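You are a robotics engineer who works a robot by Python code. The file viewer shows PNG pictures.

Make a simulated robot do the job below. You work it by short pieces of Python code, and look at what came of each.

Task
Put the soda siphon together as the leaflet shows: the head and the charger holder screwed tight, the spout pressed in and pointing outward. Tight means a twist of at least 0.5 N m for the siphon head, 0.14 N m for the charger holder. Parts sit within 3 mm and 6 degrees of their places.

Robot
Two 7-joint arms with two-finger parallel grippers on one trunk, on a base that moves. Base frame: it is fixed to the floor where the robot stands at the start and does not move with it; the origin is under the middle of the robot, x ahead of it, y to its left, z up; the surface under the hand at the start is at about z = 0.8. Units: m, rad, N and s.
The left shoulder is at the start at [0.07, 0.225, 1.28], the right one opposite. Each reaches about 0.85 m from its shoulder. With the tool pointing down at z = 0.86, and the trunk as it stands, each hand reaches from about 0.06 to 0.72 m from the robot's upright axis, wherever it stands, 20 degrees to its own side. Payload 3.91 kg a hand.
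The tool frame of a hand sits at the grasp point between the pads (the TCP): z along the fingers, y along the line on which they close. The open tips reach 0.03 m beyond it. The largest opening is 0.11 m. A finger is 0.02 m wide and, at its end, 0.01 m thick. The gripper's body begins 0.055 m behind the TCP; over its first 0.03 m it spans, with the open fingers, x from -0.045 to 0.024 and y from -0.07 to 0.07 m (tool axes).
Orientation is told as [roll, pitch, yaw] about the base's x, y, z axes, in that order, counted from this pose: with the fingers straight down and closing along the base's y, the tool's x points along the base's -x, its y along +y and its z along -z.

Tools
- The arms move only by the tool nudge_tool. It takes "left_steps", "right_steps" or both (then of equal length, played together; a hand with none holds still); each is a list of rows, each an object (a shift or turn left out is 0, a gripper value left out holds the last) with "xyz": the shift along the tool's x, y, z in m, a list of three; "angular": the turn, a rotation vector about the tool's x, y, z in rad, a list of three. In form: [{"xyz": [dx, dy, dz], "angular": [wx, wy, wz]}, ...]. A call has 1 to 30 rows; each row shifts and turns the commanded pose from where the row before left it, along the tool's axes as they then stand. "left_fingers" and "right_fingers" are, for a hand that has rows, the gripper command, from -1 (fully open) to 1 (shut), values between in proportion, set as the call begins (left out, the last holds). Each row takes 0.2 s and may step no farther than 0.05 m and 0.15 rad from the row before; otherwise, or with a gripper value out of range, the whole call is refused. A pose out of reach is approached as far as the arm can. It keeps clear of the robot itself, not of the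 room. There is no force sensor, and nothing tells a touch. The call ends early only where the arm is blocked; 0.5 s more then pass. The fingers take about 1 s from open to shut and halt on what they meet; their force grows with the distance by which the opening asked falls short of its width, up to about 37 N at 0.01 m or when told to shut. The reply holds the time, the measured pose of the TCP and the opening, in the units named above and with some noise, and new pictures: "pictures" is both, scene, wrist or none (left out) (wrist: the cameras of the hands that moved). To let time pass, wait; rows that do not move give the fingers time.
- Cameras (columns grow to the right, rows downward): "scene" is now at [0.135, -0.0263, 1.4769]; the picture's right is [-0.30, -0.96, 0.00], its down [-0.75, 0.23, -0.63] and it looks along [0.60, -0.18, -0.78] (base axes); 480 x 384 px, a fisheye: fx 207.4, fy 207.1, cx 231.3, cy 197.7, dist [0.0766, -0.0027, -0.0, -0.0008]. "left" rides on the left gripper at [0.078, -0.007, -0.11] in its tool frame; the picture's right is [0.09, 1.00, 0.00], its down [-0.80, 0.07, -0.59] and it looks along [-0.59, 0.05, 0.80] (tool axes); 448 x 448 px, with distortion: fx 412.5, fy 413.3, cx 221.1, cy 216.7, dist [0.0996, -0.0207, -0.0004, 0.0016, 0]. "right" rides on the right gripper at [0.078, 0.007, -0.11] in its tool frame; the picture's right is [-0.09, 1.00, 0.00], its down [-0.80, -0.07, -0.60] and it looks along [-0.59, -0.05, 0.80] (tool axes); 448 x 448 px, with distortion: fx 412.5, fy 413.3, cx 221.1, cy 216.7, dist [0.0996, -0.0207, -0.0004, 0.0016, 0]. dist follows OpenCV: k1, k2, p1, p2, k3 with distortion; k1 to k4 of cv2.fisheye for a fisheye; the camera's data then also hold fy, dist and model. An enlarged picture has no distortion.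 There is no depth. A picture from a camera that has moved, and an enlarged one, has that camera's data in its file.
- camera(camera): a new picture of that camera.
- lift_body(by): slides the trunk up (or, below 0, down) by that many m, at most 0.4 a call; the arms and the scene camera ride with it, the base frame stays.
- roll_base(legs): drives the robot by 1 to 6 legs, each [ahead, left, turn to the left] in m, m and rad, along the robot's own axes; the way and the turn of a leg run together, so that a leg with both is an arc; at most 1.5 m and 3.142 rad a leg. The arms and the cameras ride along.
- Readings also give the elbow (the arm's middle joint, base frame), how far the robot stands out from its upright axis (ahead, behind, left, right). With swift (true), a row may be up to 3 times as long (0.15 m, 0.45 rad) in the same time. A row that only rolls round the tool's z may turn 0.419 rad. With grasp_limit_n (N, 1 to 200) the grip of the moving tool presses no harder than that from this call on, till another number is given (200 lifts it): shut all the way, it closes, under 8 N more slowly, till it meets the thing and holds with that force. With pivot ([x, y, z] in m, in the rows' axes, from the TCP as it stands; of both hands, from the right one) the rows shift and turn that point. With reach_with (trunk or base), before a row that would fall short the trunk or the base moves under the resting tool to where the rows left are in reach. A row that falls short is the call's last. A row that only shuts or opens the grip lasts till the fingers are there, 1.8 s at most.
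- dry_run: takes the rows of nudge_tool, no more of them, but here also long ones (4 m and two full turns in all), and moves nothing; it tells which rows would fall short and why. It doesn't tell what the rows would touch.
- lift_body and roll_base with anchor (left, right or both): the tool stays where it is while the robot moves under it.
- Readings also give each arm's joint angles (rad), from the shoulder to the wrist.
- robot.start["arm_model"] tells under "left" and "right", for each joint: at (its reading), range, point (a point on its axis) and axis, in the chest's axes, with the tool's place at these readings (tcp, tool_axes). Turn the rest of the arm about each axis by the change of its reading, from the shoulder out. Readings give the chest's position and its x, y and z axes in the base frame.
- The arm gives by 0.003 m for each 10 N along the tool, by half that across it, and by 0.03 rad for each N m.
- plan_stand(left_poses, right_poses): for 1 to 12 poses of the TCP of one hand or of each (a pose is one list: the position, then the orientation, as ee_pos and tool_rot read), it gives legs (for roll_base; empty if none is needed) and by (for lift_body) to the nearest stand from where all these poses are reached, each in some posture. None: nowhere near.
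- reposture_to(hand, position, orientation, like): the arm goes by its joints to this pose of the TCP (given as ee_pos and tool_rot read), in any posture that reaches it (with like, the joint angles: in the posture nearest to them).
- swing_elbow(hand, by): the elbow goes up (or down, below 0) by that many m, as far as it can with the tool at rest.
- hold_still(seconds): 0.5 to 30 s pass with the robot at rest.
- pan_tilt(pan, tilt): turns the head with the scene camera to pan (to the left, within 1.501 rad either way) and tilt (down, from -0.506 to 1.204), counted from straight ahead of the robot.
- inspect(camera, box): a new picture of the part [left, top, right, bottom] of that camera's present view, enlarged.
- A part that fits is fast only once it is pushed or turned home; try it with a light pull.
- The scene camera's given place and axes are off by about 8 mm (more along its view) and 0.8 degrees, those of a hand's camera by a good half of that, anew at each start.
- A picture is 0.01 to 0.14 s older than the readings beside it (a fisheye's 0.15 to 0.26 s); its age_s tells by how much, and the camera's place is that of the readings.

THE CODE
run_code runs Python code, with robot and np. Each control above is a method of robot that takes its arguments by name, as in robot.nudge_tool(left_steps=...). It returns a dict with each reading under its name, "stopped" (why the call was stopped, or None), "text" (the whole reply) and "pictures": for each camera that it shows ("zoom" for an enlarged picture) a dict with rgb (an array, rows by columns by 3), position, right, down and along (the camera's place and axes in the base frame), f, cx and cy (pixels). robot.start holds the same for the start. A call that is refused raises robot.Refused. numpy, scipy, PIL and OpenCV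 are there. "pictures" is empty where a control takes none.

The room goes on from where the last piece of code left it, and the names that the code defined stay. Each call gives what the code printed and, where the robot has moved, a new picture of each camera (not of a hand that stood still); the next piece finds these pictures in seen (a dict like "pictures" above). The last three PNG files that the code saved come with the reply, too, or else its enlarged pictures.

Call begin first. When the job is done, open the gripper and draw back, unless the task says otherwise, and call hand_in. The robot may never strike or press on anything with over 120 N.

Request:
begin()

```text
The code runs in /workdir/runs/start0.
time_s: 0.0
left_ee_pos: [0.5083, 0.0619, 1.1835]
left_tool_rot: [0.002, 0.001, 0.002]
left_finger_gap: 0.1098
left_joint angles: [2.208, 0.267, -1.939, 1.478, -1.461, 0.621, 2.7]
left_elbow: [0.3119, 0.2863, 1.4518]
right_ee_pos: [0.4544, -0.3529, 1.1758]
right_tool_rot: [0.002, 0.001, -0.001]
right_finger_gap: 0.11
right_joint angles: [-0.365, 2.353, 0.417, 1.822, -1.285, 0.672, 2.234]
right_elbow: [0.1625, -0.4322, 1.477]
trunk travel left (down, up): [-0.775, 0.165]
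robot x, y, heading: [0.0033, 0.0007, -0.006]
stands out: [0.559, 0.265, 0.359, 0.514]
chest position: [0.0047, -0.0012, 1.28]
chest axes: [[1.0, 0.0, -0.0041], [0.0, 1.0, 0.0013], [0.0041, -0.0013, 1.0]]
head pan, tilt: [-0.3, 0.89]
at 0 s; pictures: scene, right, left
```

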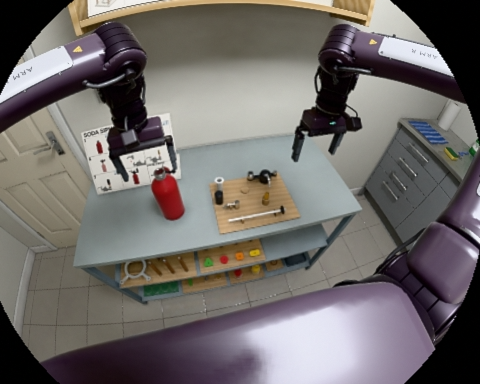

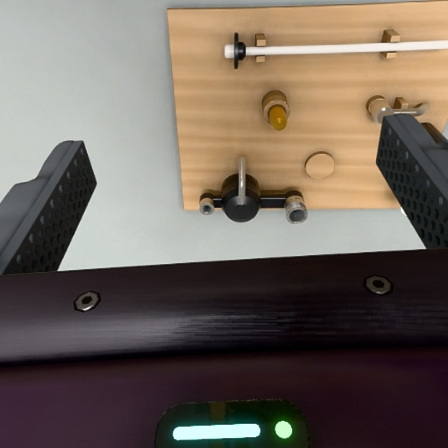

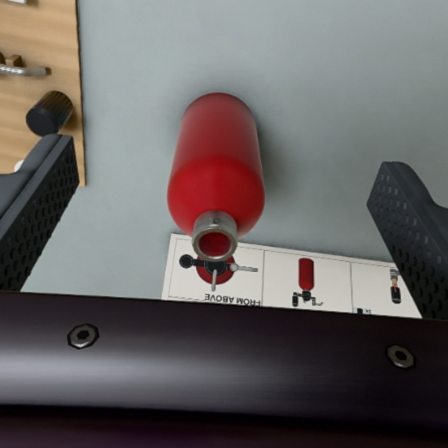

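```python
print(robot.start.keys())
print(robot.start['text'])
print(robot.start['arm_model'])
for k,v in robot.start['pictures'].items(): print(k,{a:b for a,b in v.items() if a!='rgb'})
r=robot.inspect(camera='scene',box=[75,105,195,201])
r=robot.inspect(camera='scene',box=[195,155,305,243])
```

```text
dict_keys(['stopped', 'text', 'time_s', 'left_ee_pos', 'left_tool_rot', 'left_finger_gap', 'left_joint angles', 'left_elbow', 'right_ee_pos', 'right_tool_rot', 'right_finger_gap', 'right_joint angles', 'right_elbow', 'trunk travel left (down, up)', 'robot x, y, heading', 'stands out', 'chest position', 'chest axes', 'head pan, tilt', 'pictures', 'arm_model'])
time_s: 0.0
left_ee_pos: [0.5083, 0.0619, 1.1835]
left_tool_rot: [0.002, 0.001, 0.002]
left_finger_gap: 0.1098
left_joint angles: [2.208, 0.267, -1.939, 1.478, -1.461, 0.621, 2.7]
left_elbow: [0.3119, 0.2863, 1.4518]
right_ee_pos: [0.4544, -0.3529, 1.1758]
right_tool_rot: [0.002, 0.001, -0.001]
right_finger_gap: 0.11
right_joint angles: [-0.365, 2.353, 0.417, 1.822, -1.285, 0.672, 2.234]
right_elbow: [0.1625, -0.4322, 1.477]
trunk travel left (down, up): [-0.775, 0.165]
robot x, y, heading: [0.0033, 0.0007, -0.006]
stands out: [0.559, 0.265, 0.359, 0.514]
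chest position: [0.0047, -0.0012, 1.28]
chest axes: [[1.0, 0.0, -0.0041], [0.0, 1.0, 0.0013], [0.0041, -0.0013, 1.0]]
head pan, tilt: [-0.3, 0.89]
{'left': {'at': [2.20784, 0.26738, -1.93819, 1.4776, -1.46102, 0.62186, 2.70037], 'range': [[-1.15192, 2.96706], [-0.40143, 2.56563], [-2.56563, 2.56563], [0.03491, 2.51327], [-1.46608, 1.46608], [-2.00713, 2.00713], [-3.00197, 3.00197]], 'point': [[0.0648, 0.1566, 0.0003], [0.0648, 0.2266, 0.0002], [0.1344, 0.2504, 0.0521], [0.3049, 0.2881, 0.1703], [0.4571, 0.0466, 0.1579], [0.497, 0.0652, 0.0971], [0.4973, 0.0651, 0.0421]], 'axis': [[0.0, -1.0, 0.0013], [-0.5981, 0.001, 0.8014], [-0.7729, -0.2649, -0.5765], [0.4821, 0.3454, -0.8051], [-0.7312, -0.3475, -0.587], [-0.4268, 0.9043, -0.0037], [-0.0065, 0.0011, 1.0]], 'slides': [False, False, False, False, False, False, False], 'tcp': [0.4982, 0.065, -0.0929], 'tool_axes': [[-1.0, 0.0003, -0.0065], [0.0003, 1.0, -0.001], [0.0065, -0.0011, -1.0]]}, 'right': {'at': [-0.36425, 2.35218, 0.41748, 1.82177, -1.28474, 0.67108, 2.23472], 'range': [[-1.15192, 2.96706], [-0.40143, 2.56563], [-2.56563, 2.56563], [0.03491, 2.51327], [-1.46608, 1.46608], [-2.00713, 2.00713], [-3.00197, 3.00197]], 'point': [[0.0648, -0.1534, 0.0007], [0.0648, -0.2234, 0.0007], [0.0871, -0.2872, 0.0601], [0.1584, -0.4304, 0.1977], [0.4145, -0.3137, 0.1488], [0.4437, -0.3505, 0.0903], [0.4441, -0.3506, 0.0353]], 'axis': [[0.0, -1.0, 0.0013], [-0.9358, 0.0004, 0.3524], [0.2482, -0.7091, 0.66], [-0.1508, 0.6447, 0.7494], [0.4781, -0.616, 0.6261], [0.7876, 0.6162, 0.0049], [0.0072, -0.0013, -1.0]], 'slides': [False, False, False, False, False, False, False], 'tcp': [0.4451, -0.3508, -0.0997], 'tool_axes': [[-1.0, 0.0001, -0.0072], [0.0001, 1.0, -0.0013], [0.0072, -0.0013, -1.0]]}}
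scene {'position': array([ 0.135 , -0.0263,  1.4769]), 'right': array([-0.2955, -0.9554,  0.    ]), 'down': array([-0.7453,  0.2305, -0.6256]), 'along': array([ 0.5977, -0.1849, -0.7801]), 'f': 207.4, 'cx': 231.3, 'cy': 197.7, 'fy': 207.1, 'dist': array([ 0.0766, -0.0027, -0.    , -0.0008]), 'model': 'fisheye', 'age_s': 0.162}
right {'position': array([ 0.3759, -0.3473,  1.2857]), 'right': array([8.86e-02, 9.96e-01, 4.00e-04]), 'down': array([ 0.8007, -0.0715,  0.5949]), 'along': array([ 0.5926, -0.0524, -0.8038]), 'f': 412.5, 'cx': 221.1, 'cy': 216.7, 'fy': 413.3, 'dist': array([ 0.0996, -0.0207, -0.0004,  0.0016,  0.    ]), 'model': 'radial', 'age_s': 0.049}
left {'position': array([0.4298, 0.0546, 1.2916]), 'right': array([-0.0883,  0.996 ,  0.0011]), 'down': array([0.8025, 0.0705, 0.5924]), 'along': array([ 0.59  ,  0.0532, -0.8056]), 'f': 412.5, 'cx': 221.1, 'cy': 216.7, 'fy': 413.3, 'dist': array([ 0.0996, -0.0207, -0.0004,  0.0016,  0.    ]), 'model': 'radial', 'age_s': 0.05}
at 0 s; pictures: 002_zoom.png, 003_zoom.png
```

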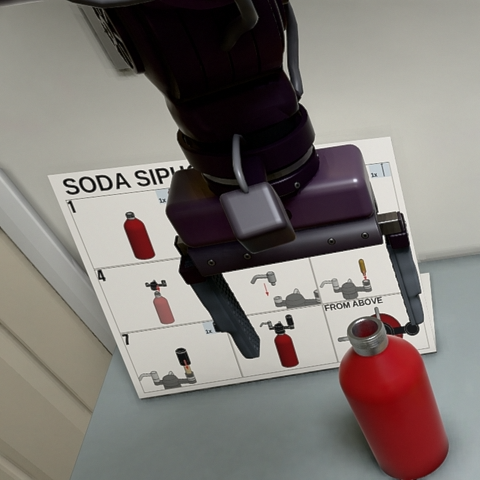

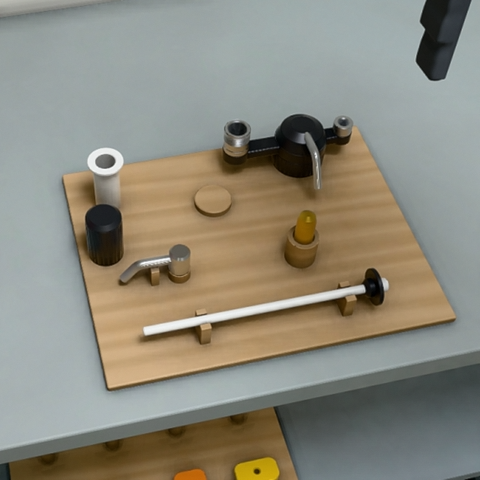

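```python
import numpy as np, cv2, time
from PIL import Image
from scipy.spatial.transform import Rotation as Rot
np.set_printoptions(precision=4,suppress=True)
R0=np.diag([-1.,1,-1])
S=dict(robot.start)
def upd(r):
    for k,v in r.items():
        if k not in('pictures',): S[k]=v
    return r
def rpy2R(rpy): return Rot.from_euler('xyz',rpy).as_matrix()@R0
def R2rpy(R): return Rot.from_matrix(R@R0.T).as_euler('xyz')
def pose(h): return np.array(S[h+'_ee_pos']),rpy2R(S[h+'_tool_rot'])
CMD={h:pose(h) for h in('left','right')}
def rows_to(p0,Ra,p1,Rb,step=0.04,astep=0.12,n=None):
    d=np.array(p1)-p0; rv=Rot.from_matrix(Ra.T@Rb).as_rotvec()
    if n is None: n=max(1,int(np.ceil(np.linalg.norm(d)/step-1e-9)),int(np.ceil(np.linalg.norm(rv)/astep-1e-9)))
    rows=[];R=Ra.copy();dR=Rot.from_rotvec(rv/n).as_matrix()
    for i in range(n):
        rows.append({'xyz':[float(x) for x in R.T@d/n],'angular':[float(x) for x in rv/n]});R=R@dR
    return rows
def show(r=None):
    for h in('left','right'):
        print(h,S[h+'_ee_pos'],S[h+'_tool_rot'],'gap',S[h+'_finger_gap'],'q',S[h+'_joint angles'])
    print('t',S['time_s'],'stopped',S.get('stopped'))
def move(h,p=None,R=None,step=0.04,astep=0.12,fingers=None,pictures=None,**kw):
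    p0,Ra=pose(h)
    if p is None:p=p0
    if R is None:R=Ra
    rows=rows_to(p0,Ra,np.array(p,float),R,step,astep)
    for i in range(0,len(rows),30):
        a={h+'_steps':rows[i:i+30]}
        if fingers is not None:a[h+'_fingers']=fingers
        if pictures:a['pictures']=pictures
        r=upd(robot.nudge_tool(**a,**kw))
        if r['stopped']: print('STOPPED',r['stopped']);break
    return r
def save(im,name): Image.fromarray(np.asarray(im).astype(np.uint8)).save(name)
r=move('left',[0.40,0.30,1.22]);show();print(r['text'])
r=robot.inspect(camera='scene',box=[75,105,195,201])
```

```text
left [0.3946, 0.3028, 1.2197] [0.002, 0.001, 0.002] gap 0.1098 q [2.908, 0.866, -2.538, 2.025, -1.478, 0.728, 2.361]
right [0.4546, -0.353, 1.1744] [0.002, 0.001, -0.001] gap 0.11 q [-0.368, 2.354, 0.417, 1.817, -1.283, 0.674, 2.232]
t 2.5 stopped None
time_s: 2.5
left_ee_pos: [0.3946, 0.3028, 1.2197]
left_tool_rot: [0.002, 0.001, 0.002]
left_finger_gap: 0.1098
left_joint angles: [2.908, 0.866, -2.538, 2.025, -1.478, 0.728, 2.361]
left_elbow: [0.1344, 0.4456, 1.4712]
right_ee_pos: [0.4546, -0.353, 1.1744]
right_tool_rot: [0.002, 0.001, -0.001]
right_finger_gap: 0.11
right_joint angles: [-0.368, 2.354, 0.417, 1.817, -1.283, 0.674, 2.232]
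right_elbow: [0.1671, -0.4332, 1.4764]
left joints allow a turn about the tool's z of: [5.236, -0.524]
trunk travel left (down, up): [-0.775, 0.165]
robot x, y, heading: [0.0033, 0.0007, -0.006]
stands out: [0.506, 0.265, 0.527, 0.512]
chest position: [0.0047, 0.0, 1.2793]
chest axes: [[1.0, 0.0, -0.0029], [0.0, 1.0, 0.0], [0.0029, 0.0, 1.0]]
head pan, tilt: [-0.3, 0.89]
at 3 s; pictures: scene, left, 005_zoom.png
```

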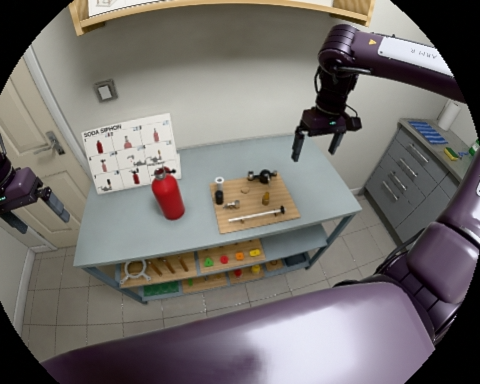

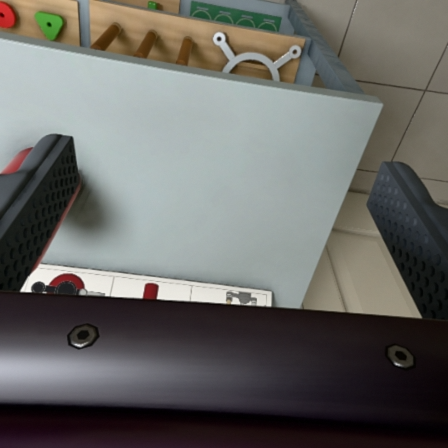

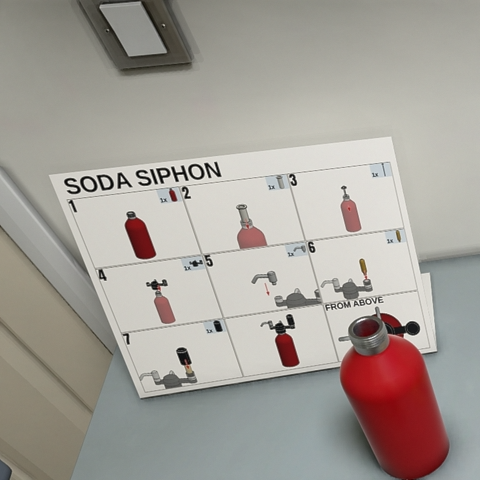

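```python
r=robot.inspect(camera='scene',box=[85,120,135,160])
r=robot.inspect(camera='scene',box=[125,115,180,160])
r=robot.inspect(camera='scene',box=[95,145,180,195])
```

```text
at 3 s; pictures: 007_zoom.png, 008_zoom.png, 009_zoom.png
```

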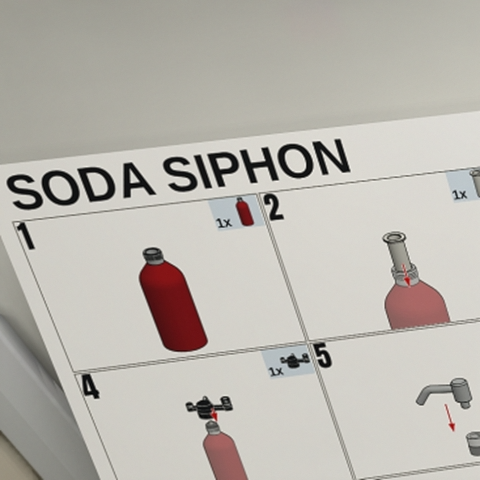

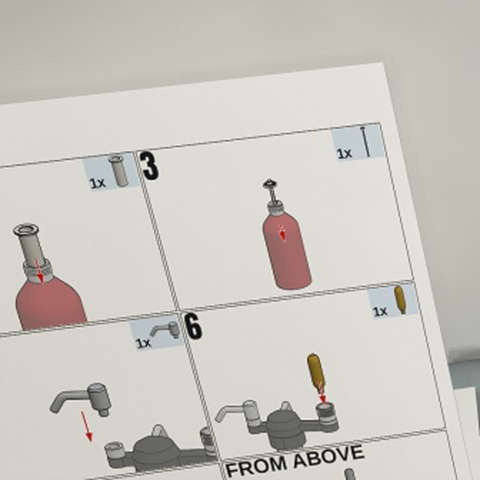

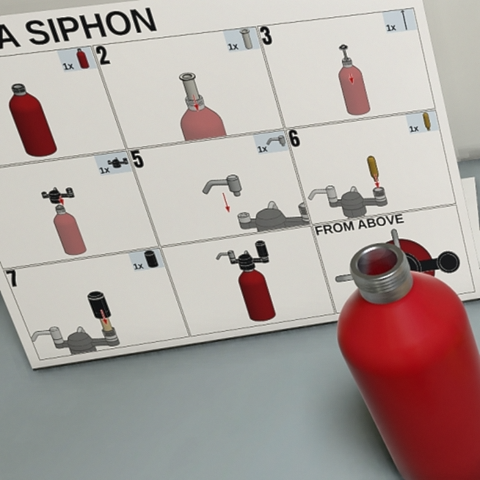

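```python
def camR(c): return np.array([c['right'],c['down'],c['along']],float).T
def Kof(c): return np.array([[c['f'],0,c['cx']],[0,c.get('fy',c['f']),c['cy']],[0,0,1.]])
def ray(c,u,v):
    K=Kof(c);pt=np.array([[[u,v]]],float)
    m=c.get('model')
    if m=='fisheye': x=cv2.fisheye.undistortPoints(pt,K,np.array(c['dist'],float))[0,0]
    elif m=='radial': x=cv2.undistortPoints(pt,K,np.array(c['dist'],float))[0,0]
    else: x=np.array([(u-c['cx'])/K[0,0],(v-c['cy'])/K[1,1]])
    d=camR(c)@np.array([x[0],x[1],1]);return np.array(c['position'],float),d/np.linalg.norm(d)
def onz(c,u,v,z):
    o,d=ray(c,u,v);return o+d*(z-o[2])/d[2]
def proj(c,P):
    P=np.atleast_2d(np.array(P,float));X=(P-c['position'])@camR(c);K=Kof(c);m=c.get('model')
    if m=='fisheye': uv=cv2.fisheye.projectPoints(X[None],np.zeros(3),np.zeros(3),K,np.array(c['dist'],float))[0][0]
    elif m=='radial': uv=cv2.projectPoints(X,np.zeros(3),np.zeros(3),K,np.array(c['dist'],float))[0][:,0]
    else: uv=X[:,:2]/X[:,2:]*[K[0,0],K[1,1]]+K[:2,2]
    return uv
def tri(obs):
    A=np.zeros((3,3));b=np.zeros(3);rs=[ray(*o) for o in obs]
    for o,d in rs:
        M=np.eye(3)-np.outer(d,d);A+=M;b+=M@o
    P=np.linalg.solve(A,b)
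    return P,[round(float(np.linalg.norm(np.cross(P-o,d))),4) for o,d in rs]
P0=robot.start['pictures']
print('neck',tri([(P0['scene'],160,173),(P0['left'],214,243)]))
print('charger top',tri([(P0['scene'],267,193),(P0['right'],279,124)]))
print('disc',tri([(P0['scene'],244,190),(P0['right'],320,166)]))
print('board corner',tri([(P0['scene'],281,170.5),(P0['right'],184,210)]))
print('board corner',tri([(P0['scene'],300,218),(P0['right'],167,9)]))
print('leaflet',onz(P0['scene'],97,194,0.8),onz(P0['scene'],181,180,0.8))
print('table',[onz(P0['scene'],u,v,0.8) for u,v in[(74,266),(361,208),(200,253),(300,135)]])
print(r['pictures']['zoom'].keys())
```

```text
neck (array([0.6923, 0.0669, 0.9813]), [0.0047, 0.0047])
charger top (array([ 0.5629, -0.3014,  0.8873]), [0.0053, 0.0053])
disc (array([ 0.6522, -0.2439,  0.8254]), [0.0046, 0.0046])
board corner (array([ 0.6741, -0.4181,  0.8696]), [0.005, 0.005])
board corner (array([ 0.4583, -0.4064,  0.8236]), [0.0036, 0.0036])
leaflet [0.8648 0.4194 0.8   ] [0.8209 0.0024 0.8   ]
table [array([0.5097, 0.4935, 0.8   ]), array([ 0.4261, -0.7225,  0.8   ]), array([ 0.4477, -0.0078,  0.8   ]), array([ 0.9895, -0.7173,  0.8   ])]
dict_keys(['position', 'right', 'down', 'along', 'f', 'cx', 'cy', 'age_s', 'rgb'])
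at 3 s; pictures: none, as the robot has not moved
```

```python
r=move('left',[0.60,0.25,1.14],rpy2R([0,-0.5,0]),pictures='wrist');show()
im=r['pictures']['left']['rgb'];save(cv2.resize(im[::-1,::-1],None,fx=2,fy=2,interpolation=cv2.INTER_CUBIC),'a.png')
```

```text
left [0.6033, 0.247, 1.1383] [-0.001, -0.495, -0.001] gap 0.1098 q [2.225, 0.801, -2.159, 1.728, -1.082, 0.035, 2.475]
right [0.4551, -0.3534, 1.175] [0.002, 0.001, -0.001] gap 0.11 q [-0.363, 2.351, 0.417, 1.82, -1.286, 0.672, 2.232]
t 4.2 stopped None
at 4 s; pictures: scene, left, a.png
```

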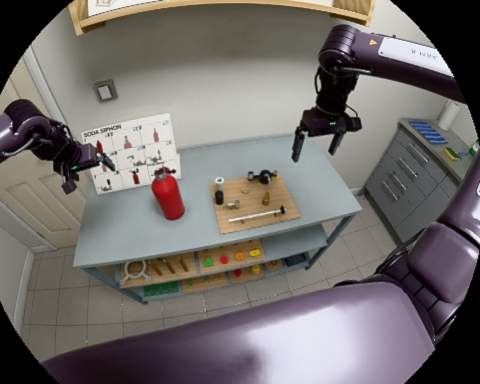

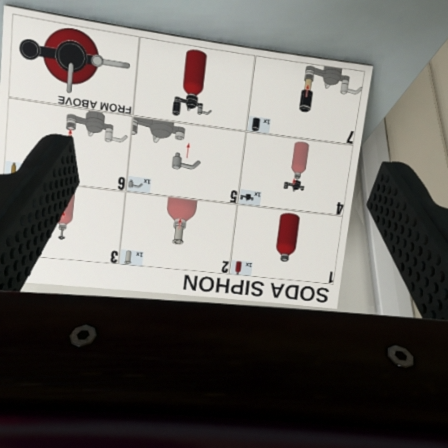

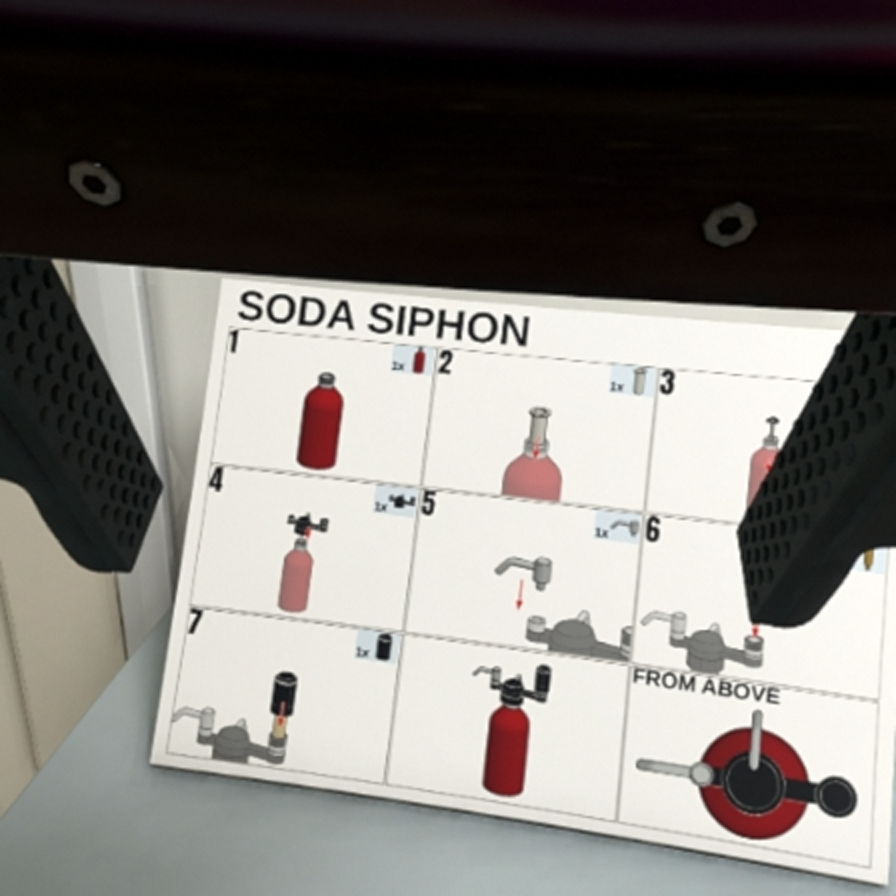

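```python
def zoom(cam,box,name=None,flip=False):
    r=robot.inspect(camera=cam,box=[int(round(b)) for b in box]);z=r['pictures']['zoom']
    if name: save(z['rgb'][::-1,::-1] if flip else z['rgb'],name)
    return z
zoom('left',[0,0,145,145],'a.png',True)
zoom('left',[120,35,260,175],'b.png',True)
zoom('left',[250,40,370,160],'c.png',True);
```

```text
at 4 s; pictures: a.png, b.png, c.png
```

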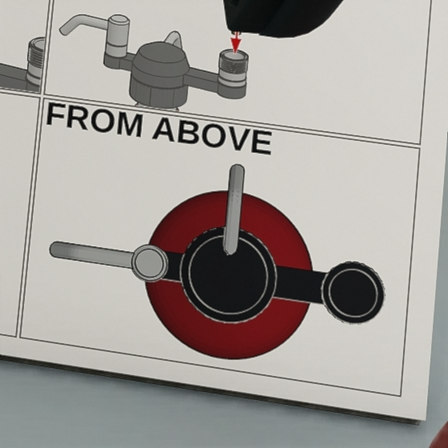

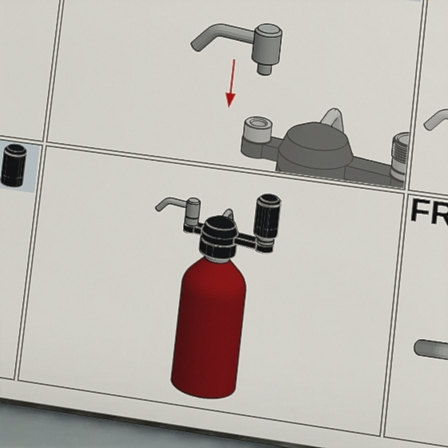

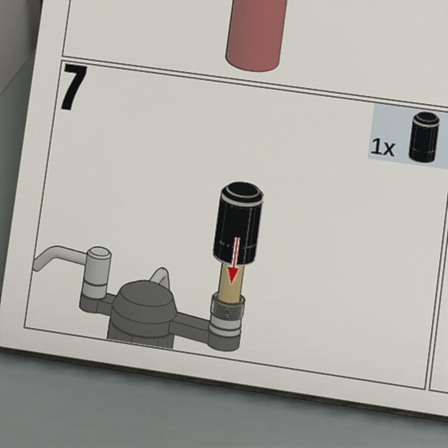

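```python
r=move('left',[0.45,0.30,1.20],rpy2R([0,-0.3,0]))
r=move('right',[0.42,-0.25,1.17],rpy2R([0,0,2.2]),pictures='wrist');show();print(r['text'])
A1=r['pictures']['right']
```

```text
left [0.4543, 0.2982, 1.2028] [0.004, -0.305, -0.002] gap 0.1098 q [2.618, 1.096, -2.187, 2.063, -1.475, 0.304, 2.449]
right [0.4203, -0.2501, 1.1713] [0.0, 0.001, 2.201] gap 0.11 q [-0.384, 2.409, 0.614, 2.063, -1.201, 0.681, 0.415]
t 10.4 stopped None
time_s: 10.4
left_ee_pos: [0.4543, 0.2982, 1.2028]
left_tool_rot: [0.004, -0.305, -0.002]
left_finger_gap: 0.1098
left_joint angles: [2.618, 1.096, -2.187, 2.063, -1.475, 0.304, 2.449]
left_elbow: [0.1564, 0.4847, 1.4053]
right_ee_pos: [0.4203, -0.2501, 1.1713]
right_tool_rot: [0.0, 0.001, 2.201]
right_finger_gap: 0.11
right_joint angles: [-0.384, 2.409, 0.614, 2.063, -1.201, 0.681, 0.415]
right_elbow: [0.171, -0.4174, 1.4891]
right joints allow a turn about the tool's z of: [2.618, -3.491]
trunk travel left (down, up): [-0.775, 0.165]
robot x, y, heading: [0.0033, 0.0007, -0.006]
stands out: [0.483, 0.265, 0.562, 0.496]
chest position: [0.0045, 0.0002, 1.2797]
chest axes: [[1.0, 0.0, -0.0033], [0.0, 1.0, -0.0003], [0.0033, 0.0003, 1.0]]
head pan, tilt: [-0.3, 0.89]
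at 10 s; pictures: scene, right, left
```

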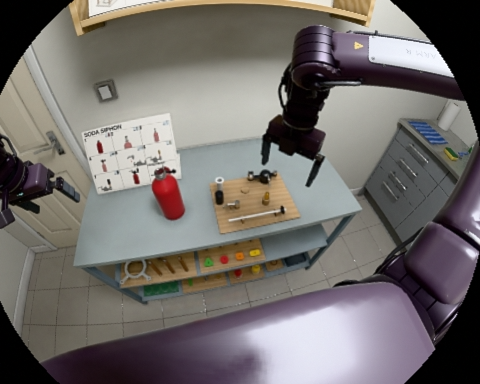

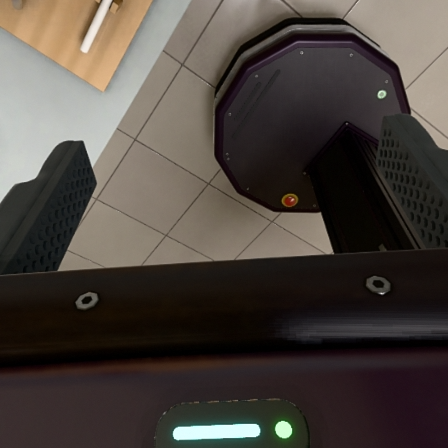

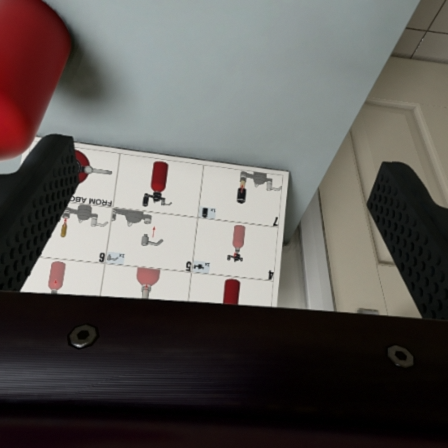

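```python
print('edge',[onz(A1,u,v,0.8) for u,v in[(191,0),(117,128),(95,165)]])
print('board corner',tri([(A1,104,91),(P0['scene'],220,233.5)]))
print('base',[onz(A1,u,v,0.15) for u,v in[(214,95),(240,47),(290,20),(215,158)]])
AM=robot.start['arm_model']
def fk(h,q):
    m=AM[h];R=np.eye(3);t=np.zeros(3);pts=[]
    for i in range(7):
        p=np.array(m['point'][i]);a=np.array(m['axis'][i]);a=a/np.linalg.norm(a)
        pts.append(R@p+t)
        Ri=Rot.from_rotvec(a*(q[i]-m['at'][i])).as_matrix()
        t=R@(p-Ri@p)+t;R=R@Ri
    return R@np.array(m['tcp'])+t,R@np.array(m['tool_axes']).T,np.array(pts)
def chest(): return np.array(S['chest position']),np.array(S['chest axes']).T
for h in('left','right'):
    p,R,pts=fk(h,S[h+'_joint angles']);c,C=chest();print(C@p+c,R2rpy(C@R),S[h+'_ee_pos'],S[h+'_tool_rot'])
from scipy.optimize import least_squares
def ik(h,p,R,q0=None,cp=None,wq=0.003):
    c,C=chest() if cp is None else cp
    pl=C.T@(np.array(p)-c);Rl=C.T@R
    rg=np.array(AM[h]['range']);q0=np.array(S[h+'_joint angles'] if q0 is None else q0)
    q0=np.clip(q0,rg[:,0]+0.021,rg[:,1]-0.021)
    def f(q):
        a,B,_=fk(h,q);return np.r_[a-pl,0.2*Rot.from_matrix(B@Rl.T).as_rotvec(),wq*(q-q0)]
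    s=least_squares(f,q0,bounds=(rg[:,0]+0.02,rg[:,1]-0.02))
    return s.x,np.linalg.norm(s.fun[:6])
cp=(np.array([0.145,0.04,1.28]),np.eye(3))
for nm,h,p,rp in[('over bottle','right',[0.69,0.067,1.06],[0,0,0]),('high','right',[0.69,0.067,1.16],[0,0,0]),('head','right',[0.69,-0.34,0.85],[0,0,0]),('insert','right',[0.69,-0.15,0.85],[0,0,0]),('tube','right',[0.51,-0.3,0.83],[0,0,1.57]),
 ('hold','left',[0.69,0.067,0.88],[0,-1.3,-0.7])]:
    q,e=ik(h,p,rpy2R(rp),cp=cp);print(nm,q,round(e,4))
```

```text
edge [array([ 0.4459, -0.2336,  0.8   ]), array([ 0.4579, -0.0638,  0.8   ]), array([ 0.4623, -0.0003,  0.8   ])]
board corner (array([ 0.492 , -0.099 ,  0.8109]), [0.0062, 0.0062])
base [array([0.2634, 0.0471, 0.15  ]), array([ 0.2689, -0.0943,  0.15  ]), array([ 0.1962, -0.2094,  0.15  ]), array([0.1616, 0.2135, 0.15  ])]
[0.4495 0.2992 1.2036] [-0.0003 -0.31   -0.0018] [0.4543, 0.2982, 1.2028] [0.004, -0.305, -0.002]
[ 0.4149 -0.2495  1.1729] [-0.0003  0.0043  2.2035] [0.4203, -0.2501, 1.1713] [0.0, 0.001, 2.201]
over bottle [-1.1319  2.5456  1.1345  1.8429 -0.8658  0.2324  2.8951] 0.1188
high [-1.1319  2.5456  1.3816  1.7739 -1.1091  0.315   2.8695] 0.1115
head [-1.1319  2.5456  0.1538  1.5087 -0.3235  0.3449  2.5075] 0.049
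insert [-1.1319  2.5456  0.4645  1.7528 -0.4575  0.1556  2.6644] 0.0907
tube [-1.1319  2.5368  0.043   1.9171 -0.2835  0.0292  1.0209] 0.0013
hold [ 1.1688  0.5687 -2.2563  1.5276  0.7154 -0.2994  1.3349] 0.0003
at 10 s; pictures: none, as the robot has not moved
```

```python
def ikm(h,p,R,cp=None,n=12,seed=0,verbose=True):
    rg=np.array(AM[h]['range']);rs=np.random.RandomState(seed);out=[]
    for i in range(n):
        q0=rg[:,0]+(rg[:,1]-rg[:,0])*(0.1+0.8*rs.rand(7))
        q,e=ik(h,p,R,q0,cp,wq=0.0005)
        if e<0.002:
            mg=np.minimum(q-rg[:,0],rg[:,1]-q)[:6].min()
            c,C=chest() if cp is None else cp
            out.append((mg,q,C@fk(h,q)[2][3]+c))
    out.sort(key=lambda x:-x[0]);return out
for nm,h,p,rp in[('over bottle','right',[0.69,0.067,1.06],[0,0,0]),('high','right',[0.69,0.067,1.16],[0,0,0]),('head','right',[0.69,-0.34,0.85],[0,0,0]),('insert','right',[0.69,-0.15,0.85],[0,0,0]),('tube','right',[0.51,-0.3,0.83],[0,0,1.57])]:
    o=ikm(h,p,rpy2R(rp),cp=cp);print(nm)
    for x in o[:4]:print('   ',round(x[0],2),x[1].round(2),x[2].round(2))
```

```text
over bottle
high
head
    0.32 [ 0.42  0.13  0.34  1.24 -0.21 -1.69 -0.15] [ 0.35 -0.23  1.02]
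    0.02 [ 0.9   0.7  -0.81  0.88 -1.45 -0.55  1.52] [ 0.41 -0.37  1.14]
    0.02 [ 0.63  0.29  0.36  0.88 -1.45 -1.56  0.99] [ 0.39 -0.28  1.06]
insert
    0.29 [ 0.35 -0.03 -0.04  1.37 -0.1  -1.72  0.14] [ 0.33 -0.17  1.01]
    0.29 [ 0.35 -0.04  0.    1.36 -0.25 -1.72  0.26] [ 0.33 -0.17  1.01]
    0.26 [ 0.44 -0.07  0.18  1.24 -0.96 -1.74  0.82] [ 0.36 -0.17  1.02]
tube
    0.42 [ 1.21  1.23 -1.8   1.84 -1.05 -0.26  0.55] [ 0.32 -0.46  1.24]
    0.27 [ 0.69  1.22 -1.17  1.82 -1.2  -0.36  0.47] [ 0.29 -0.46  1.19]
    0.2 [ 0.49  1.18 -0.92  1.8  -1.27 -0.42  0.43] [ 0.28 -0.46  1.17]
    0.14 [ 0.37  1.14 -0.75  1.79 -1.32 -0.46  0.4 ] [ 0.27 -0.45  1.16]
at 10 s; pictures: none, as the robot has not moved
```

```python
_AM={h:dict(p=np.array(AM[h]['point']),a=np.array([np.array(a)/np.linalg.norm(a) for a in AM[h]['axis']]),at=np.array(AM[h]['at']),rg=np.array(AM[h]['range']),tcp=np.array(AM[h]['tcp']),T=Rot.from_matrix(np.array(AM[h]['tool_axes']).T).as_matrix()) for h in AM}
def fkJ(h,q):
    m=_AM[h];R=np.eye(3);t=np.zeros(3);pts=np.zeros((7,3));ax=np.zeros((7,3))
    for i in range(7):
        p=m['p'][i];a=m['a'][i];pts[i]=R@p+t;ax[i]=R@a
        Ri=cv2.Rodrigues(a*(q[i]-m['at'][i]))[0];t=R@(p-Ri@p)+t;R=R@Ri
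    P=R@m['tcp']+t
    return P,R@m['T'],pts,np.vstack([np.cross(ax,P-pts).T,0.2*ax.T])
def ik2(h,p,R,q0,cp=None,mg=0.03,it=60,center=0.0):
    c,C=chest() if cp is None else cp
    pl=C.T@(np.array(p)-c);Rl=C.T@R;rg=_AM[h]['rg'];lo=rg[:,0]+mg;hi=rg[:,1]-mg
    q=np.clip(np.array(q0,float),lo,hi)
    for k in range(it):
        P,B,pts,J=fkJ(h,q);e=np.r_[pl-P,0.2*cv2.Rodrigues(Rl@B.T)[0].ravel()]
        if np.linalg.norm(e)<2e-4:break
        free=np.ones(7,bool)
        for _ in range(3):
            Jf=J*free;dq=Jf.T@np.linalg.solve(Jf@Jf.T+4e-4*np.eye(6),e)
            bad=((q<=lo+1e-9)&(dq<0))|((q>=hi-1e-9)&(dq>0))
            if not bad.any():break
            free&=~bad
        dq*=min(1,0.4/np.abs(dq).max()) if np.abs(dq).max()>0 else 1
        q=np.clip(q+dq,lo,hi)
    return q,np.linalg.norm(e),C@pts[3]+c
def ikm(h,p,R,cp=None,n=14,seed=0,mg=0.03):
    rg=_AM[h]['rg'];rs=np.random.RandomState(seed);out=[]
    for i in range(n):
        q,e,el=ik2(h,p,R,rg[:,0]+(rg[:,1]-rg[:,0])*(0.1+0.8*rs.rand(7)),cp,mg)
        if e<0.001: out.append((np.minimum(q-rg[:,0],rg[:,1]-q)[:6].min(),q,el))
    out.sort(key=lambda x:-x[0]);return out
T=[('bottle',[0.69,0.067,1.05],[0,0,0]),('high',[0.69,0.067,1.17],[0,0,0]),('hiL',[0.69,0.125,1.17],[0,0,0]),('head',[0.69,-0.34,0.86],[0,0,0]),('insert',[0.69,-0.15,0.87],[0,0,0]),('tube',[0.51,-0.3,0.84],[0,0,1.57])]
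t0=time.time()
for y,hd in[(0.04,0),(0.1,0),(0.16,0),(0.04,0.3),(0.1,0.3)]:
  for z in(1.28,1.36,1.44):
    cp=(np.array([0.145,y,z]),Rot.from_euler('z',hd).as_matrix())
    print(y,hd,z,[(nm,round(float(o[0][0]),2) if o else None) for nm,p,rp in T for o in[ikm('right',p,rpy2R(rp),cp,n=10)]])
print(time.time()-t0)
```

```text
0.04 0 1.28 [('bottle', None), ('high', None), ('hiL', 0.03), ('head', 0.29), ('insert', 0.23), ('tube', 0.38)]
0.04 0 1.36 [('bottle', 0.08), ('high', None), ('hiL', 0.03), ('head', 0.55), ('insert', 0.41), ('tube', 0.35)]
0.04 0 1.44 [('bottle', 0.14), ('high', None), ('hiL', 0.03), ('head', 0.55), ('insert', 0.58), ('tube', 0.62)]
0.1 0 1.28 [('bottle', None), ('high', None), ('hiL', None), ('head', 0.33), ('insert', 0.23), ('tube', 0.24)]
0.1 0 1.36 [('bottle', 0.03), ('high', None), ('hiL', None), ('head', 0.6), ('insert', 0.46), ('tube', 0.37)]
0.1 0 1.44 [('bottle', 0.22), ('high', None), ('hiL', None), ('head', 0.26), ('insert', 0.62), ('tube', 0.65)]
0.16 0 1.28 [('bottle', None), ('high', None), ('hiL', None), ('head', 0.4), ('insert', 0.23), ('tube', 0.34)]
0.16 0 1.36 [('bottle', None), ('high', None), ('hiL', None), ('head', 0.58), ('insert', 0.48), ('tube', 0.44)]
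0.16 0 1.44 [('bottle', 0.2), ('high', None), ('hiL', None), ('head', None), ('insert', 0.6), ('tube', 0.67)]
0.04 0.3 1.28 [('bottle', 0.03), ('high', 0.03), ('hiL', 0.03), ('head', 0.21), ('insert', 0.19), ('tube', 0.37)]
0.04 0.3 1.36 [('bottle', 0.03), ('high', 0.03), ('hiL', 0.03), ('head', 0.47), ('insert', 0.4), ('tube', 0.26)]
0.04 0.3 1.44 [('bottle', 0.17), ('high', 0.03), ('hiL', 0.03), ('head', 0.74), ('insert', 0.56), ('tube', 0.58)]
0.1 0.3 1.28 [('bottle', 0.09), ('high', 0.03), ('hiL', 0.03), ('head', 0.25), ('insert', 0.16), ('tube', 0.45)]
0.1 0.3 1.36 [('bottle', 0.15), ('high', 0.03), ('hiL', 0.03), ('head', 0.52), ('insert', 0.4), ('tube', 0.36)]
0.1 0.3 1.44 [('bottle', 0.21), ('high', 0.19), ('hiL', 0.03), ('head', 0.72), ('insert', 0.59), ('tube', 0.68)]
28.338708877563477
at 10 s; pictures: none, as the robot has not moved
```

```python
SC0=seen['scene']
r=move('right',[0.42,-0.28,1.17],rpy2R([0,0,0]))
r=upd(robot.roll_base(legs=[[0.125,0.04,0.0]]));show();print(r['text'])
SC1=r['pictures']['scene']
r=upd(robot.lift_body(by=0.08));show()
```

```text
left [0.5794, 0.3387, 1.2025] [0.002, -0.303, -0.002] gap 0.1098 q [2.618, 1.098, -2.187, 2.063, -1.477, 0.304, 2.449]
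right [0.5449, -0.2413, 1.1693] [0.0, 0.001, 0.006] gap 0.11 q [-0.374, 2.33, 0.583, 2.039, -1.279, 0.644, 2.498]
t 16.7 stopped None
time_s: 16.7
left_ee_pos: [0.5794, 0.3387, 1.2025]
left_tool_rot: [0.002, -0.303, -0.002]
left_finger_gap: 0.1098
left_joint angles: [2.618, 1.098, -2.187, 2.063, -1.477, 0.304, 2.449]
left_elbow: [0.2816, 0.5254, 1.4075]
right_ee_pos: [0.5449, -0.2413, 1.1693]
right_tool_rot: [0.0, 0.001, 0.006]
right_finger_gap: 0.11
right_joint angles: [-0.374, 2.33, 0.583, 2.039, -1.279, 0.644, 2.498]
right_elbow: [0.2884, -0.3936, 1.4765]
trunk travel left (down, up): [-0.775, 0.165]
robot x, y, heading: [0.1231, 0.0411, -0.005]
stands out: [0.48, 0.265, 0.562, 0.515]
chest position: [0.129, 0.0398, 1.279]
chest axes: [[1.0, -0.001, -0.0041], [0.001, 1.0, -0.0004], [0.0041, 0.0004, 1.0]]
head pan, tilt: [-0.3, 0.89]
left [0.5801, 0.338, 1.2816] [0.002, -0.303, -0.002] gap 0.1098 q [2.615, 1.098, -2.189, 2.063, -1.473, 0.302, 2.449]
right [0.5438, -0.2426, 1.2489] [0.0, 0.001, 0.006] gap 0.11 q [-0.379, 2.33, 0.585, 2.037, -1.278, 0.642, 2.496]
t 18.2 stopped None
at 18 s; pictures: scene, right, left
```

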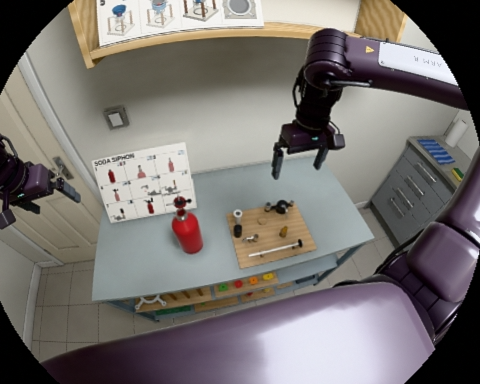

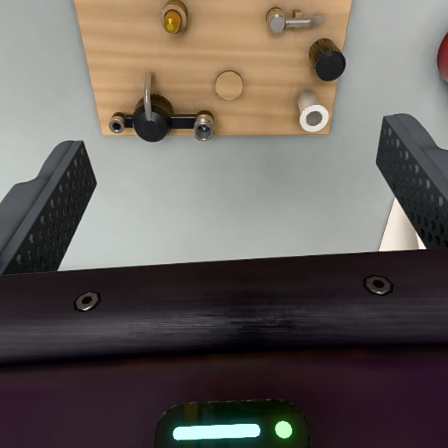

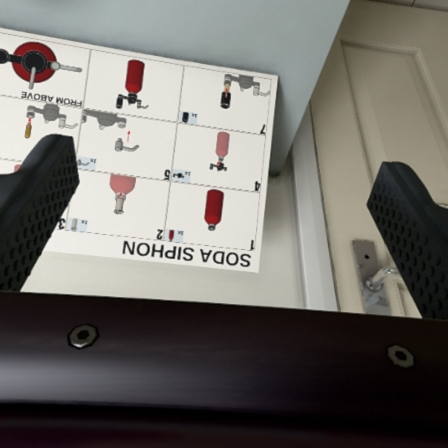

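```python
SC2=seen['scene']
print('shelf corner',tri([(SC0,78,35),(SC2,90,67)]))
def look(h,target,dist,yaw,pitch=0.0,off=0.45):
    # tool pose such that target lies 'off' rad from tool axis in the camera's view
    R=Rot.from_euler('z',yaw).as_matrix()@rpy2R([0,pitch,0])
    camt=np.array([0.078,0.007 if h=='right' else -0.007,-0.11])
    sy=-0.05 if h=='right' else 0.05
    d=np.array([-np.sin(off),sy*0.8,np.cos(off)]);d/=np.linalg.norm(d)
    return np.array(target)-R@(camt+dist*d),R
def dry(h,p,R):
    p0,Ra=pose(h);r=robot.dry_run(**{h+'_steps':rows_to(p0,Ra,np.array(p,float),R,0.05,0.15) [:30]});return r['text']
V=[]
def snap(h,tag=None):
    r=upd(robot.camera(camera=h));c=r['pictures'][h];c['tp'],c['tR']=pose(h);c['h']=h;V.append(c);return c
p,R=look('right',[0.60,-0.26,0.83],0.42,0);print(p)
r=move('right',p,R);show()
robot.hold_still(seconds=0.5)
r=robot.camera(camera='right');print(r['text'])
c=snap('right')
save(cv2.resize(c['rgb'],None,fx=2,fy=2,interpolation=cv2.INTER_CUBIC),'a.png')
```

```text
shelf corner (array([0.8364, 0.2034, 1.4522]), [0.003, 0.003])
[ 0.4955 -0.2502  1.0979]
left [0.5801, 0.3381, 1.2821] [0.001, -0.306, -0.004] gap 0.1098 q [2.616, 1.098, -2.189, 2.063, -1.473, 0.302, 2.447]
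right [0.4939, -0.2483, 1.0973] [-0.002, 0.003, -0.005] gap 0.11 q [-0.606, 2.168, 0.417, 2.248, -1.058, 0.208, 2.608]
t 19.6 stopped None
taken
at 20 s; pictures: scene, right, a.png
```

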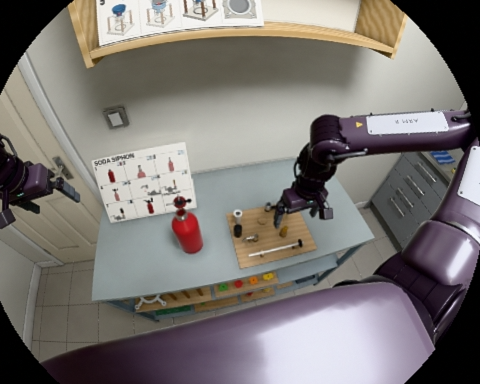

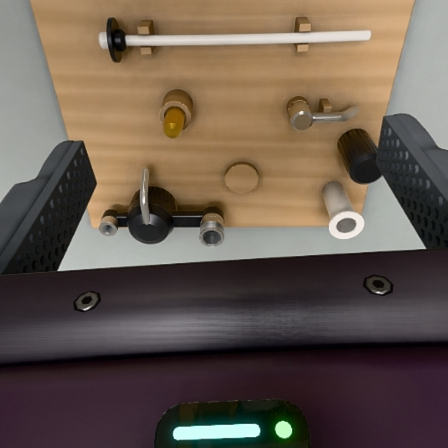

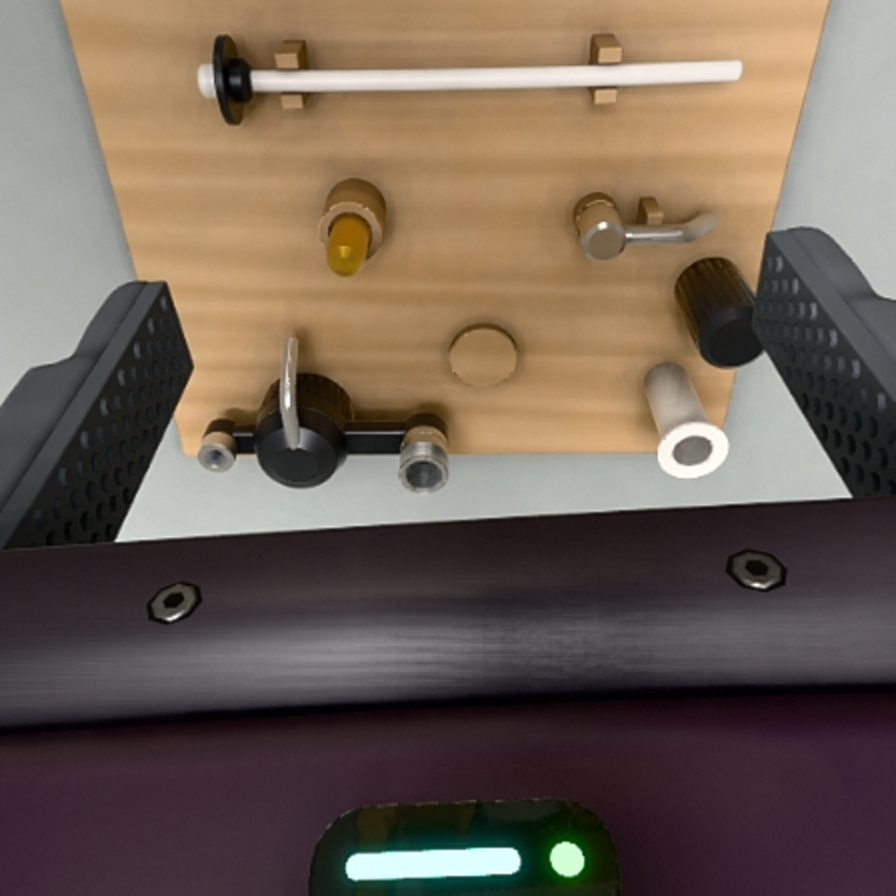

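```python
for i in range(4):
    r=robot.camera(camera='right');c=r['pictures']['right'];print(list(r.keys()),c['position'],c['along'],c['right'])
for i in range(5):
    r=upd(robot.nudge_tool(right_steps=[{}],pictures='wrist'));c=r['pictures']['right'];p,R=pose('right')
    print(S['time_s'],p,S['right_tool_rot'],R.T@(c['position']-p),R.T@c['along'],c['position'],S['chest position'])
print(repr(S['right_ee_pos']),repr(c['position'].tolist()))
```

```text
['stopped', 'text', 'taken', 'pictures'] [ 0.4164 -0.2419  1.2073] [ 0.5893 -0.0552 -0.806 ] [ 0.0923  0.9958 -0.0008]
['stopped', 'text', 'taken', 'pictures'] [ 0.4164 -0.2419  1.2073] [ 0.5893 -0.0552 -0.806 ] [ 0.0923  0.9958 -0.0008]
['stopped', 'text', 'taken', 'pictures'] [ 0.4164 -0.2419  1.2073] [ 0.5893 -0.0552 -0.806 ] [ 0.0923  0.9958 -0.0008]
['stopped', 'text', 'taken', 'pictures'] [ 0.4164 -0.2419  1.2073] [ 0.5893 -0.0552 -0.806 ] [ 0.0923  0.9958 -0.0008]
20.4 [ 0.4951 -0.2487  1.0974] [-0.002, 0.003, -0.003] [ 0.0791  0.0065 -0.1098] [-0.592  -0.0519  0.8042] [ 0.4164 -0.2417  1.2074] [0.1291, 0.0404, 1.3612]
20.7 [ 0.4951 -0.2488  1.0974] [-0.002, 0.003, -0.003] [ 0.0791  0.0066 -0.1098] [-0.592  -0.0518  0.8042] [ 0.4164 -0.2417  1.2074] [0.1291, 0.0403, 1.3612]
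21.0 [ 0.4951 -0.2487  1.0974] [-0.002, 0.003, -0.003] [ 0.0791  0.0065 -0.1098] [-0.592  -0.0518  0.8042] [ 0.4164 -0.2417  1.2074] [0.1291, 0.0403, 1.3612]
21.3 [ 0.4951 -0.2487  1.0974] [-0.002, 0.003, -0.003] [ 0.0791  0.0065 -0.1098] [-0.592  -0.0519  0.8043] [ 0.4164 -0.2417  1.2074] [0.1291, 0.0403, 1.3612]
21.6 [ 0.4951 -0.2487  1.0974] [-0.002, 0.003, -0.003] [ 0.0791  0.0065 -0.1098] [-0.5919 -0.0519  0.8043] [ 0.4164 -0.2417  1.2074] [0.1291, 0.0403, 1.3612]
[0.4951, -0.2487, 1.0974] [0.4164, -0.2417, 1.2074]
at 22 s; pictures: scene
```

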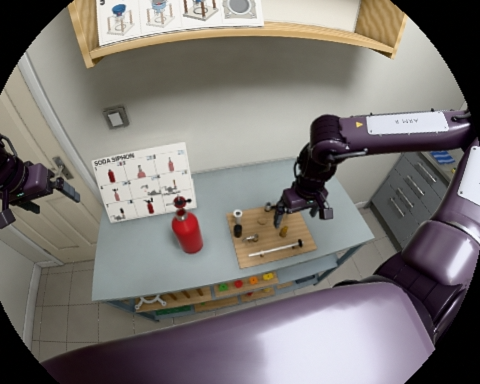

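```python
def settle(h,n=3,pictures=None):
    a={h+'_steps':[{}]*n}
    if pictures:a['pictures']=pictures
    return upd(robot.nudge_tool(**a))
def goto(h,p=None,R=None,fix=1,tol=0.0005,**kw):
    p0,Ra=pose(h)
    p=p0 if p is None else np.array(p,float);R=Ra if R is None else R
    r=move(h,p,R,**kw)
    if r['stopped']:return r
    r=settle(h,2)
    for i in range(fix):
        p1,R1=pose(h)
        if np.linalg.norm(p1-p)<tol and Rot.from_matrix(R1.T@R).magnitude()<0.004:break
        if np.linalg.norm(p1-p)>0.01: print('FAR',p1-p);break
        r=move(h,p,R);r=settle(h,2)
    return r
def snap(h,boxes=()):
    settle(h,2)
    c=robot.camera(camera=h)['pictures'][h];c['tp'],c['tR']=pose(h);c['h']=h;c['z']=[]
    for b in boxes:
        z=zoom(h,b);z['tp'],z['tR'],z['h']=c['tp'],c['tR'],h;c['z'].append(z)
    V.append(c);return c
def mosaic(ims,name,cols=2):
    H=max(i.shape[0] for i in ims);W=max(i.shape[1] for i in ims);rows=(len(ims)+cols-1)//cols
    M=np.zeros((H*rows,W*cols,3),np.uint8)
    for k,i in enumerate(ims):M[k//cols*H:k//cols*H+i.shape[0],k%cols*W:k%cols*W+i.shape[1]]=i
    save(M,name)
V=[]
snap('right')
for yaw,tg,d in[(0.8,[0.62,-0.25,0.83],0.40),(1.6,[0.62,-0.25,0.83],0.40),(2.4,[0.61,-0.25,0.83],0.40),(3.1,[0.60,-0.25,0.83],0.40)]:
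    p,R=look('right',tg,d,yaw,0,0.40);print(p)
    r=move('right',p,R,astep=0.14);print(r['stopped']);snap('right');show()
mosaic([v['rgb'] for v in V[1:]],'a.png')
```

```text
[ 0.5595 -0.2994  1.0881]
None
left [0.5805, 0.3376, 1.2815] [0.001, -0.306, -0.004] gap 0.1098 q [2.616, 1.098, -2.189, 2.063, -1.475, 0.302, 2.447]
right [0.5599, -0.2987, 1.0879] [-0.006, -0.002, 0.801] gap 0.11 q [-0.661, 2.286, 0.312, 1.974, -0.918, 0.316, 1.635]
t 24.2 stopped None
[ 0.6133 -0.3279  1.0881]
None
left [0.5806, 0.3381, 1.2811] [0.001, -0.306, -0.004] gap 0.1098 q [2.618, 1.1, -2.187, 2.066, -1.475, 0.302, 2.45]
right [0.6125, -0.3288, 1.0884] [0.005, -0.002, 1.601] gap 0.11 q [-0.78, 2.372, 0.328, 1.724, -0.874, 0.445, 0.737]
t 26.6 stopped None
[ 0.6612 -0.3091  1.0881]
None
left [0.5788, 0.3378, 1.2818] [0.001, -0.306, -0.004] gap 0.1098 q [2.62, 1.1, -2.187, 2.066, -1.478, 0.304, 2.449]
right [0.6624, -0.309, 1.0896] [-0.001, -0.004, 2.401] gap 0.11 q [-0.92, 2.491, 0.433, 1.538, -0.874, 0.525, -0.052]
t 28.7 stopped None
[ 0.6772 -0.2622  1.0881]
None
left [0.579, 0.3382, 1.2816] [0.001, -0.306, -0.004] gap 0.1098 q [2.618, 1.101, -2.187, 2.068, -1.477, 0.302, 2.45]
right [0.679, -0.2614, 1.0865] [0.001, 0.005, 3.097] gap 0.11 q [-1.005, 2.55, 0.571, 1.506, -0.932, 0.492, -0.681]
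t 30.7 stopped None
at 31 s; pictures: scene, right, a.png
```

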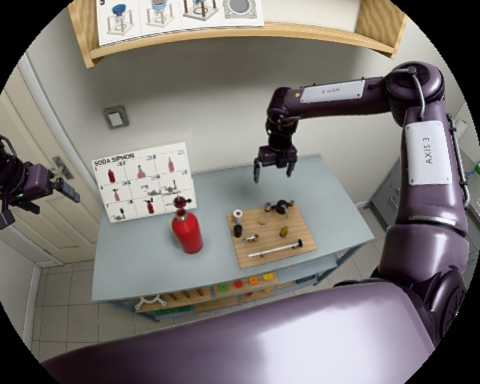

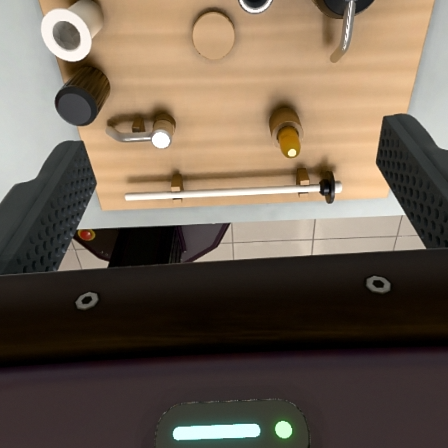

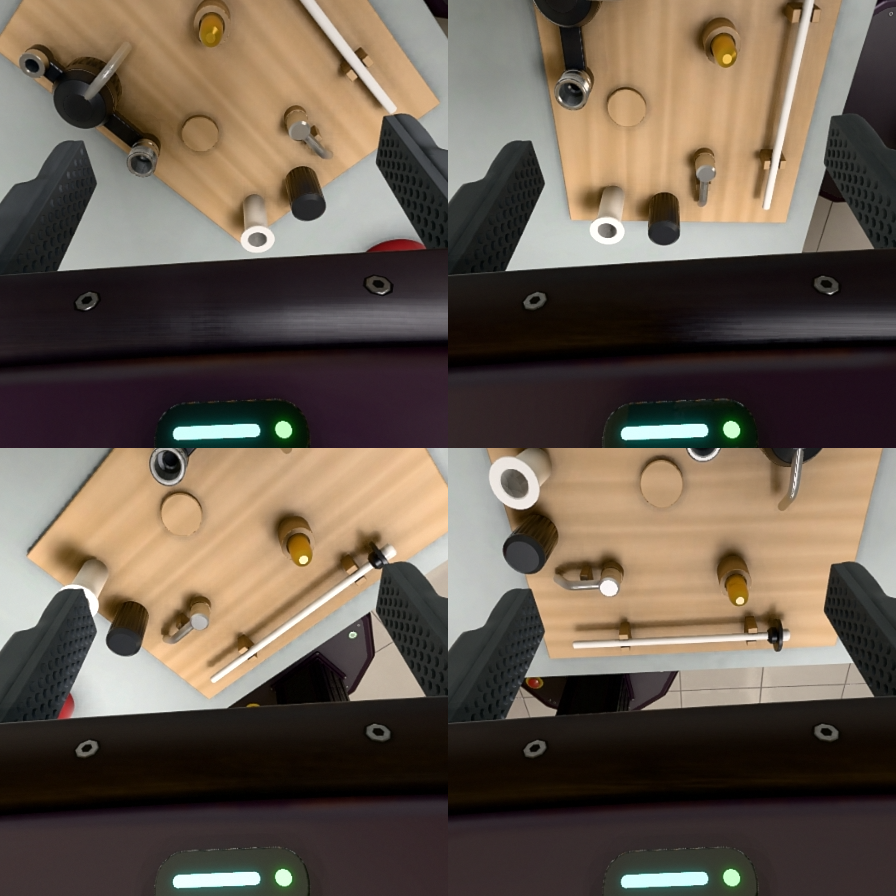

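```python
for yaw,pt,tg,d in[(1.57,-0.6,[0.62,-0.22,0.84],0.42),(0.7,-0.6,[0.63,-0.23,0.84],0.42),(0.0,-0.5,[0.64,-0.25,0.84],0.42),(0.0,0.35,[0.62,-0.25,0.84],0.38)]:
    p,R=look('right',tg,d,yaw,pt,0.42);print(p)
    r=move('right',p,R,astep=0.14);print(r['stopped']);snap('right');show()
    if r['stopped']:break
mosaic([v['rgb'] for v in V[5:]],'a.png')
```

```text
[ 0.61   -0.4511  1.0129]
None
left [0.5791, 0.3376, 1.2816] [0.001, -0.306, -0.004] gap 0.1098 q [2.616, 1.1, -2.187, 2.066, -1.475, 0.3, 2.45]
right [0.612, -0.4372, 1.0188] [-0.039, -0.555, 1.714] gap 0.11 q [-1.141, 2.255, 0.054, 1.141, -0.014, 1.138, 0.686]
t 34.8 stopped None
[ 0.4469 -0.3714  1.0129]
None
left [0.579, 0.3379, 1.2817] [0.001, -0.306, -0.004] gap 0.1098 q [2.615, 1.096, -2.189, 2.061, -1.473, 0.302, 2.447]
right [0.4482, -0.3699, 1.0138] [0.002, -0.608, 0.702] gap 0.11 q [-0.019, 2.087, -1.065, 2.126, 0.148, 0.26, 1.206]
t 37.6 stopped None
[ 0.4273 -0.2402  1.0351]
None
left [0.579, 0.3383, 1.2815] [0.001, -0.306, -0.004] gap 0.1098 q [2.615, 1.094, -2.189, 2.059, -1.473, 0.302, 2.447]
right [0.4335, -0.2799, 1.0295] [0.004, -0.527, 0.207] gap 0.11 q [0.03, 2.072, -0.97, 2.513, -0.019, -0.401, 1.676]
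t 40.0 stopped None
[ 0.629  -0.2418  1.0887]
None
left [0.58, 0.3386, 1.2816] [0.002, -0.305, -0.003] gap 0.1098 q [2.615, 1.103, -2.182, 2.068, -1.478, 0.3, 2.45]
right [0.6277, -0.2394, 1.0887] [0.004, 0.351, 0.001] gap 0.11 q [1.888, 0.55, -2.243, 1.274, -1.478, 0.611, 2.131]
t 44.7 stopped None
at 45 s; pictures: scene, right, a.png
```

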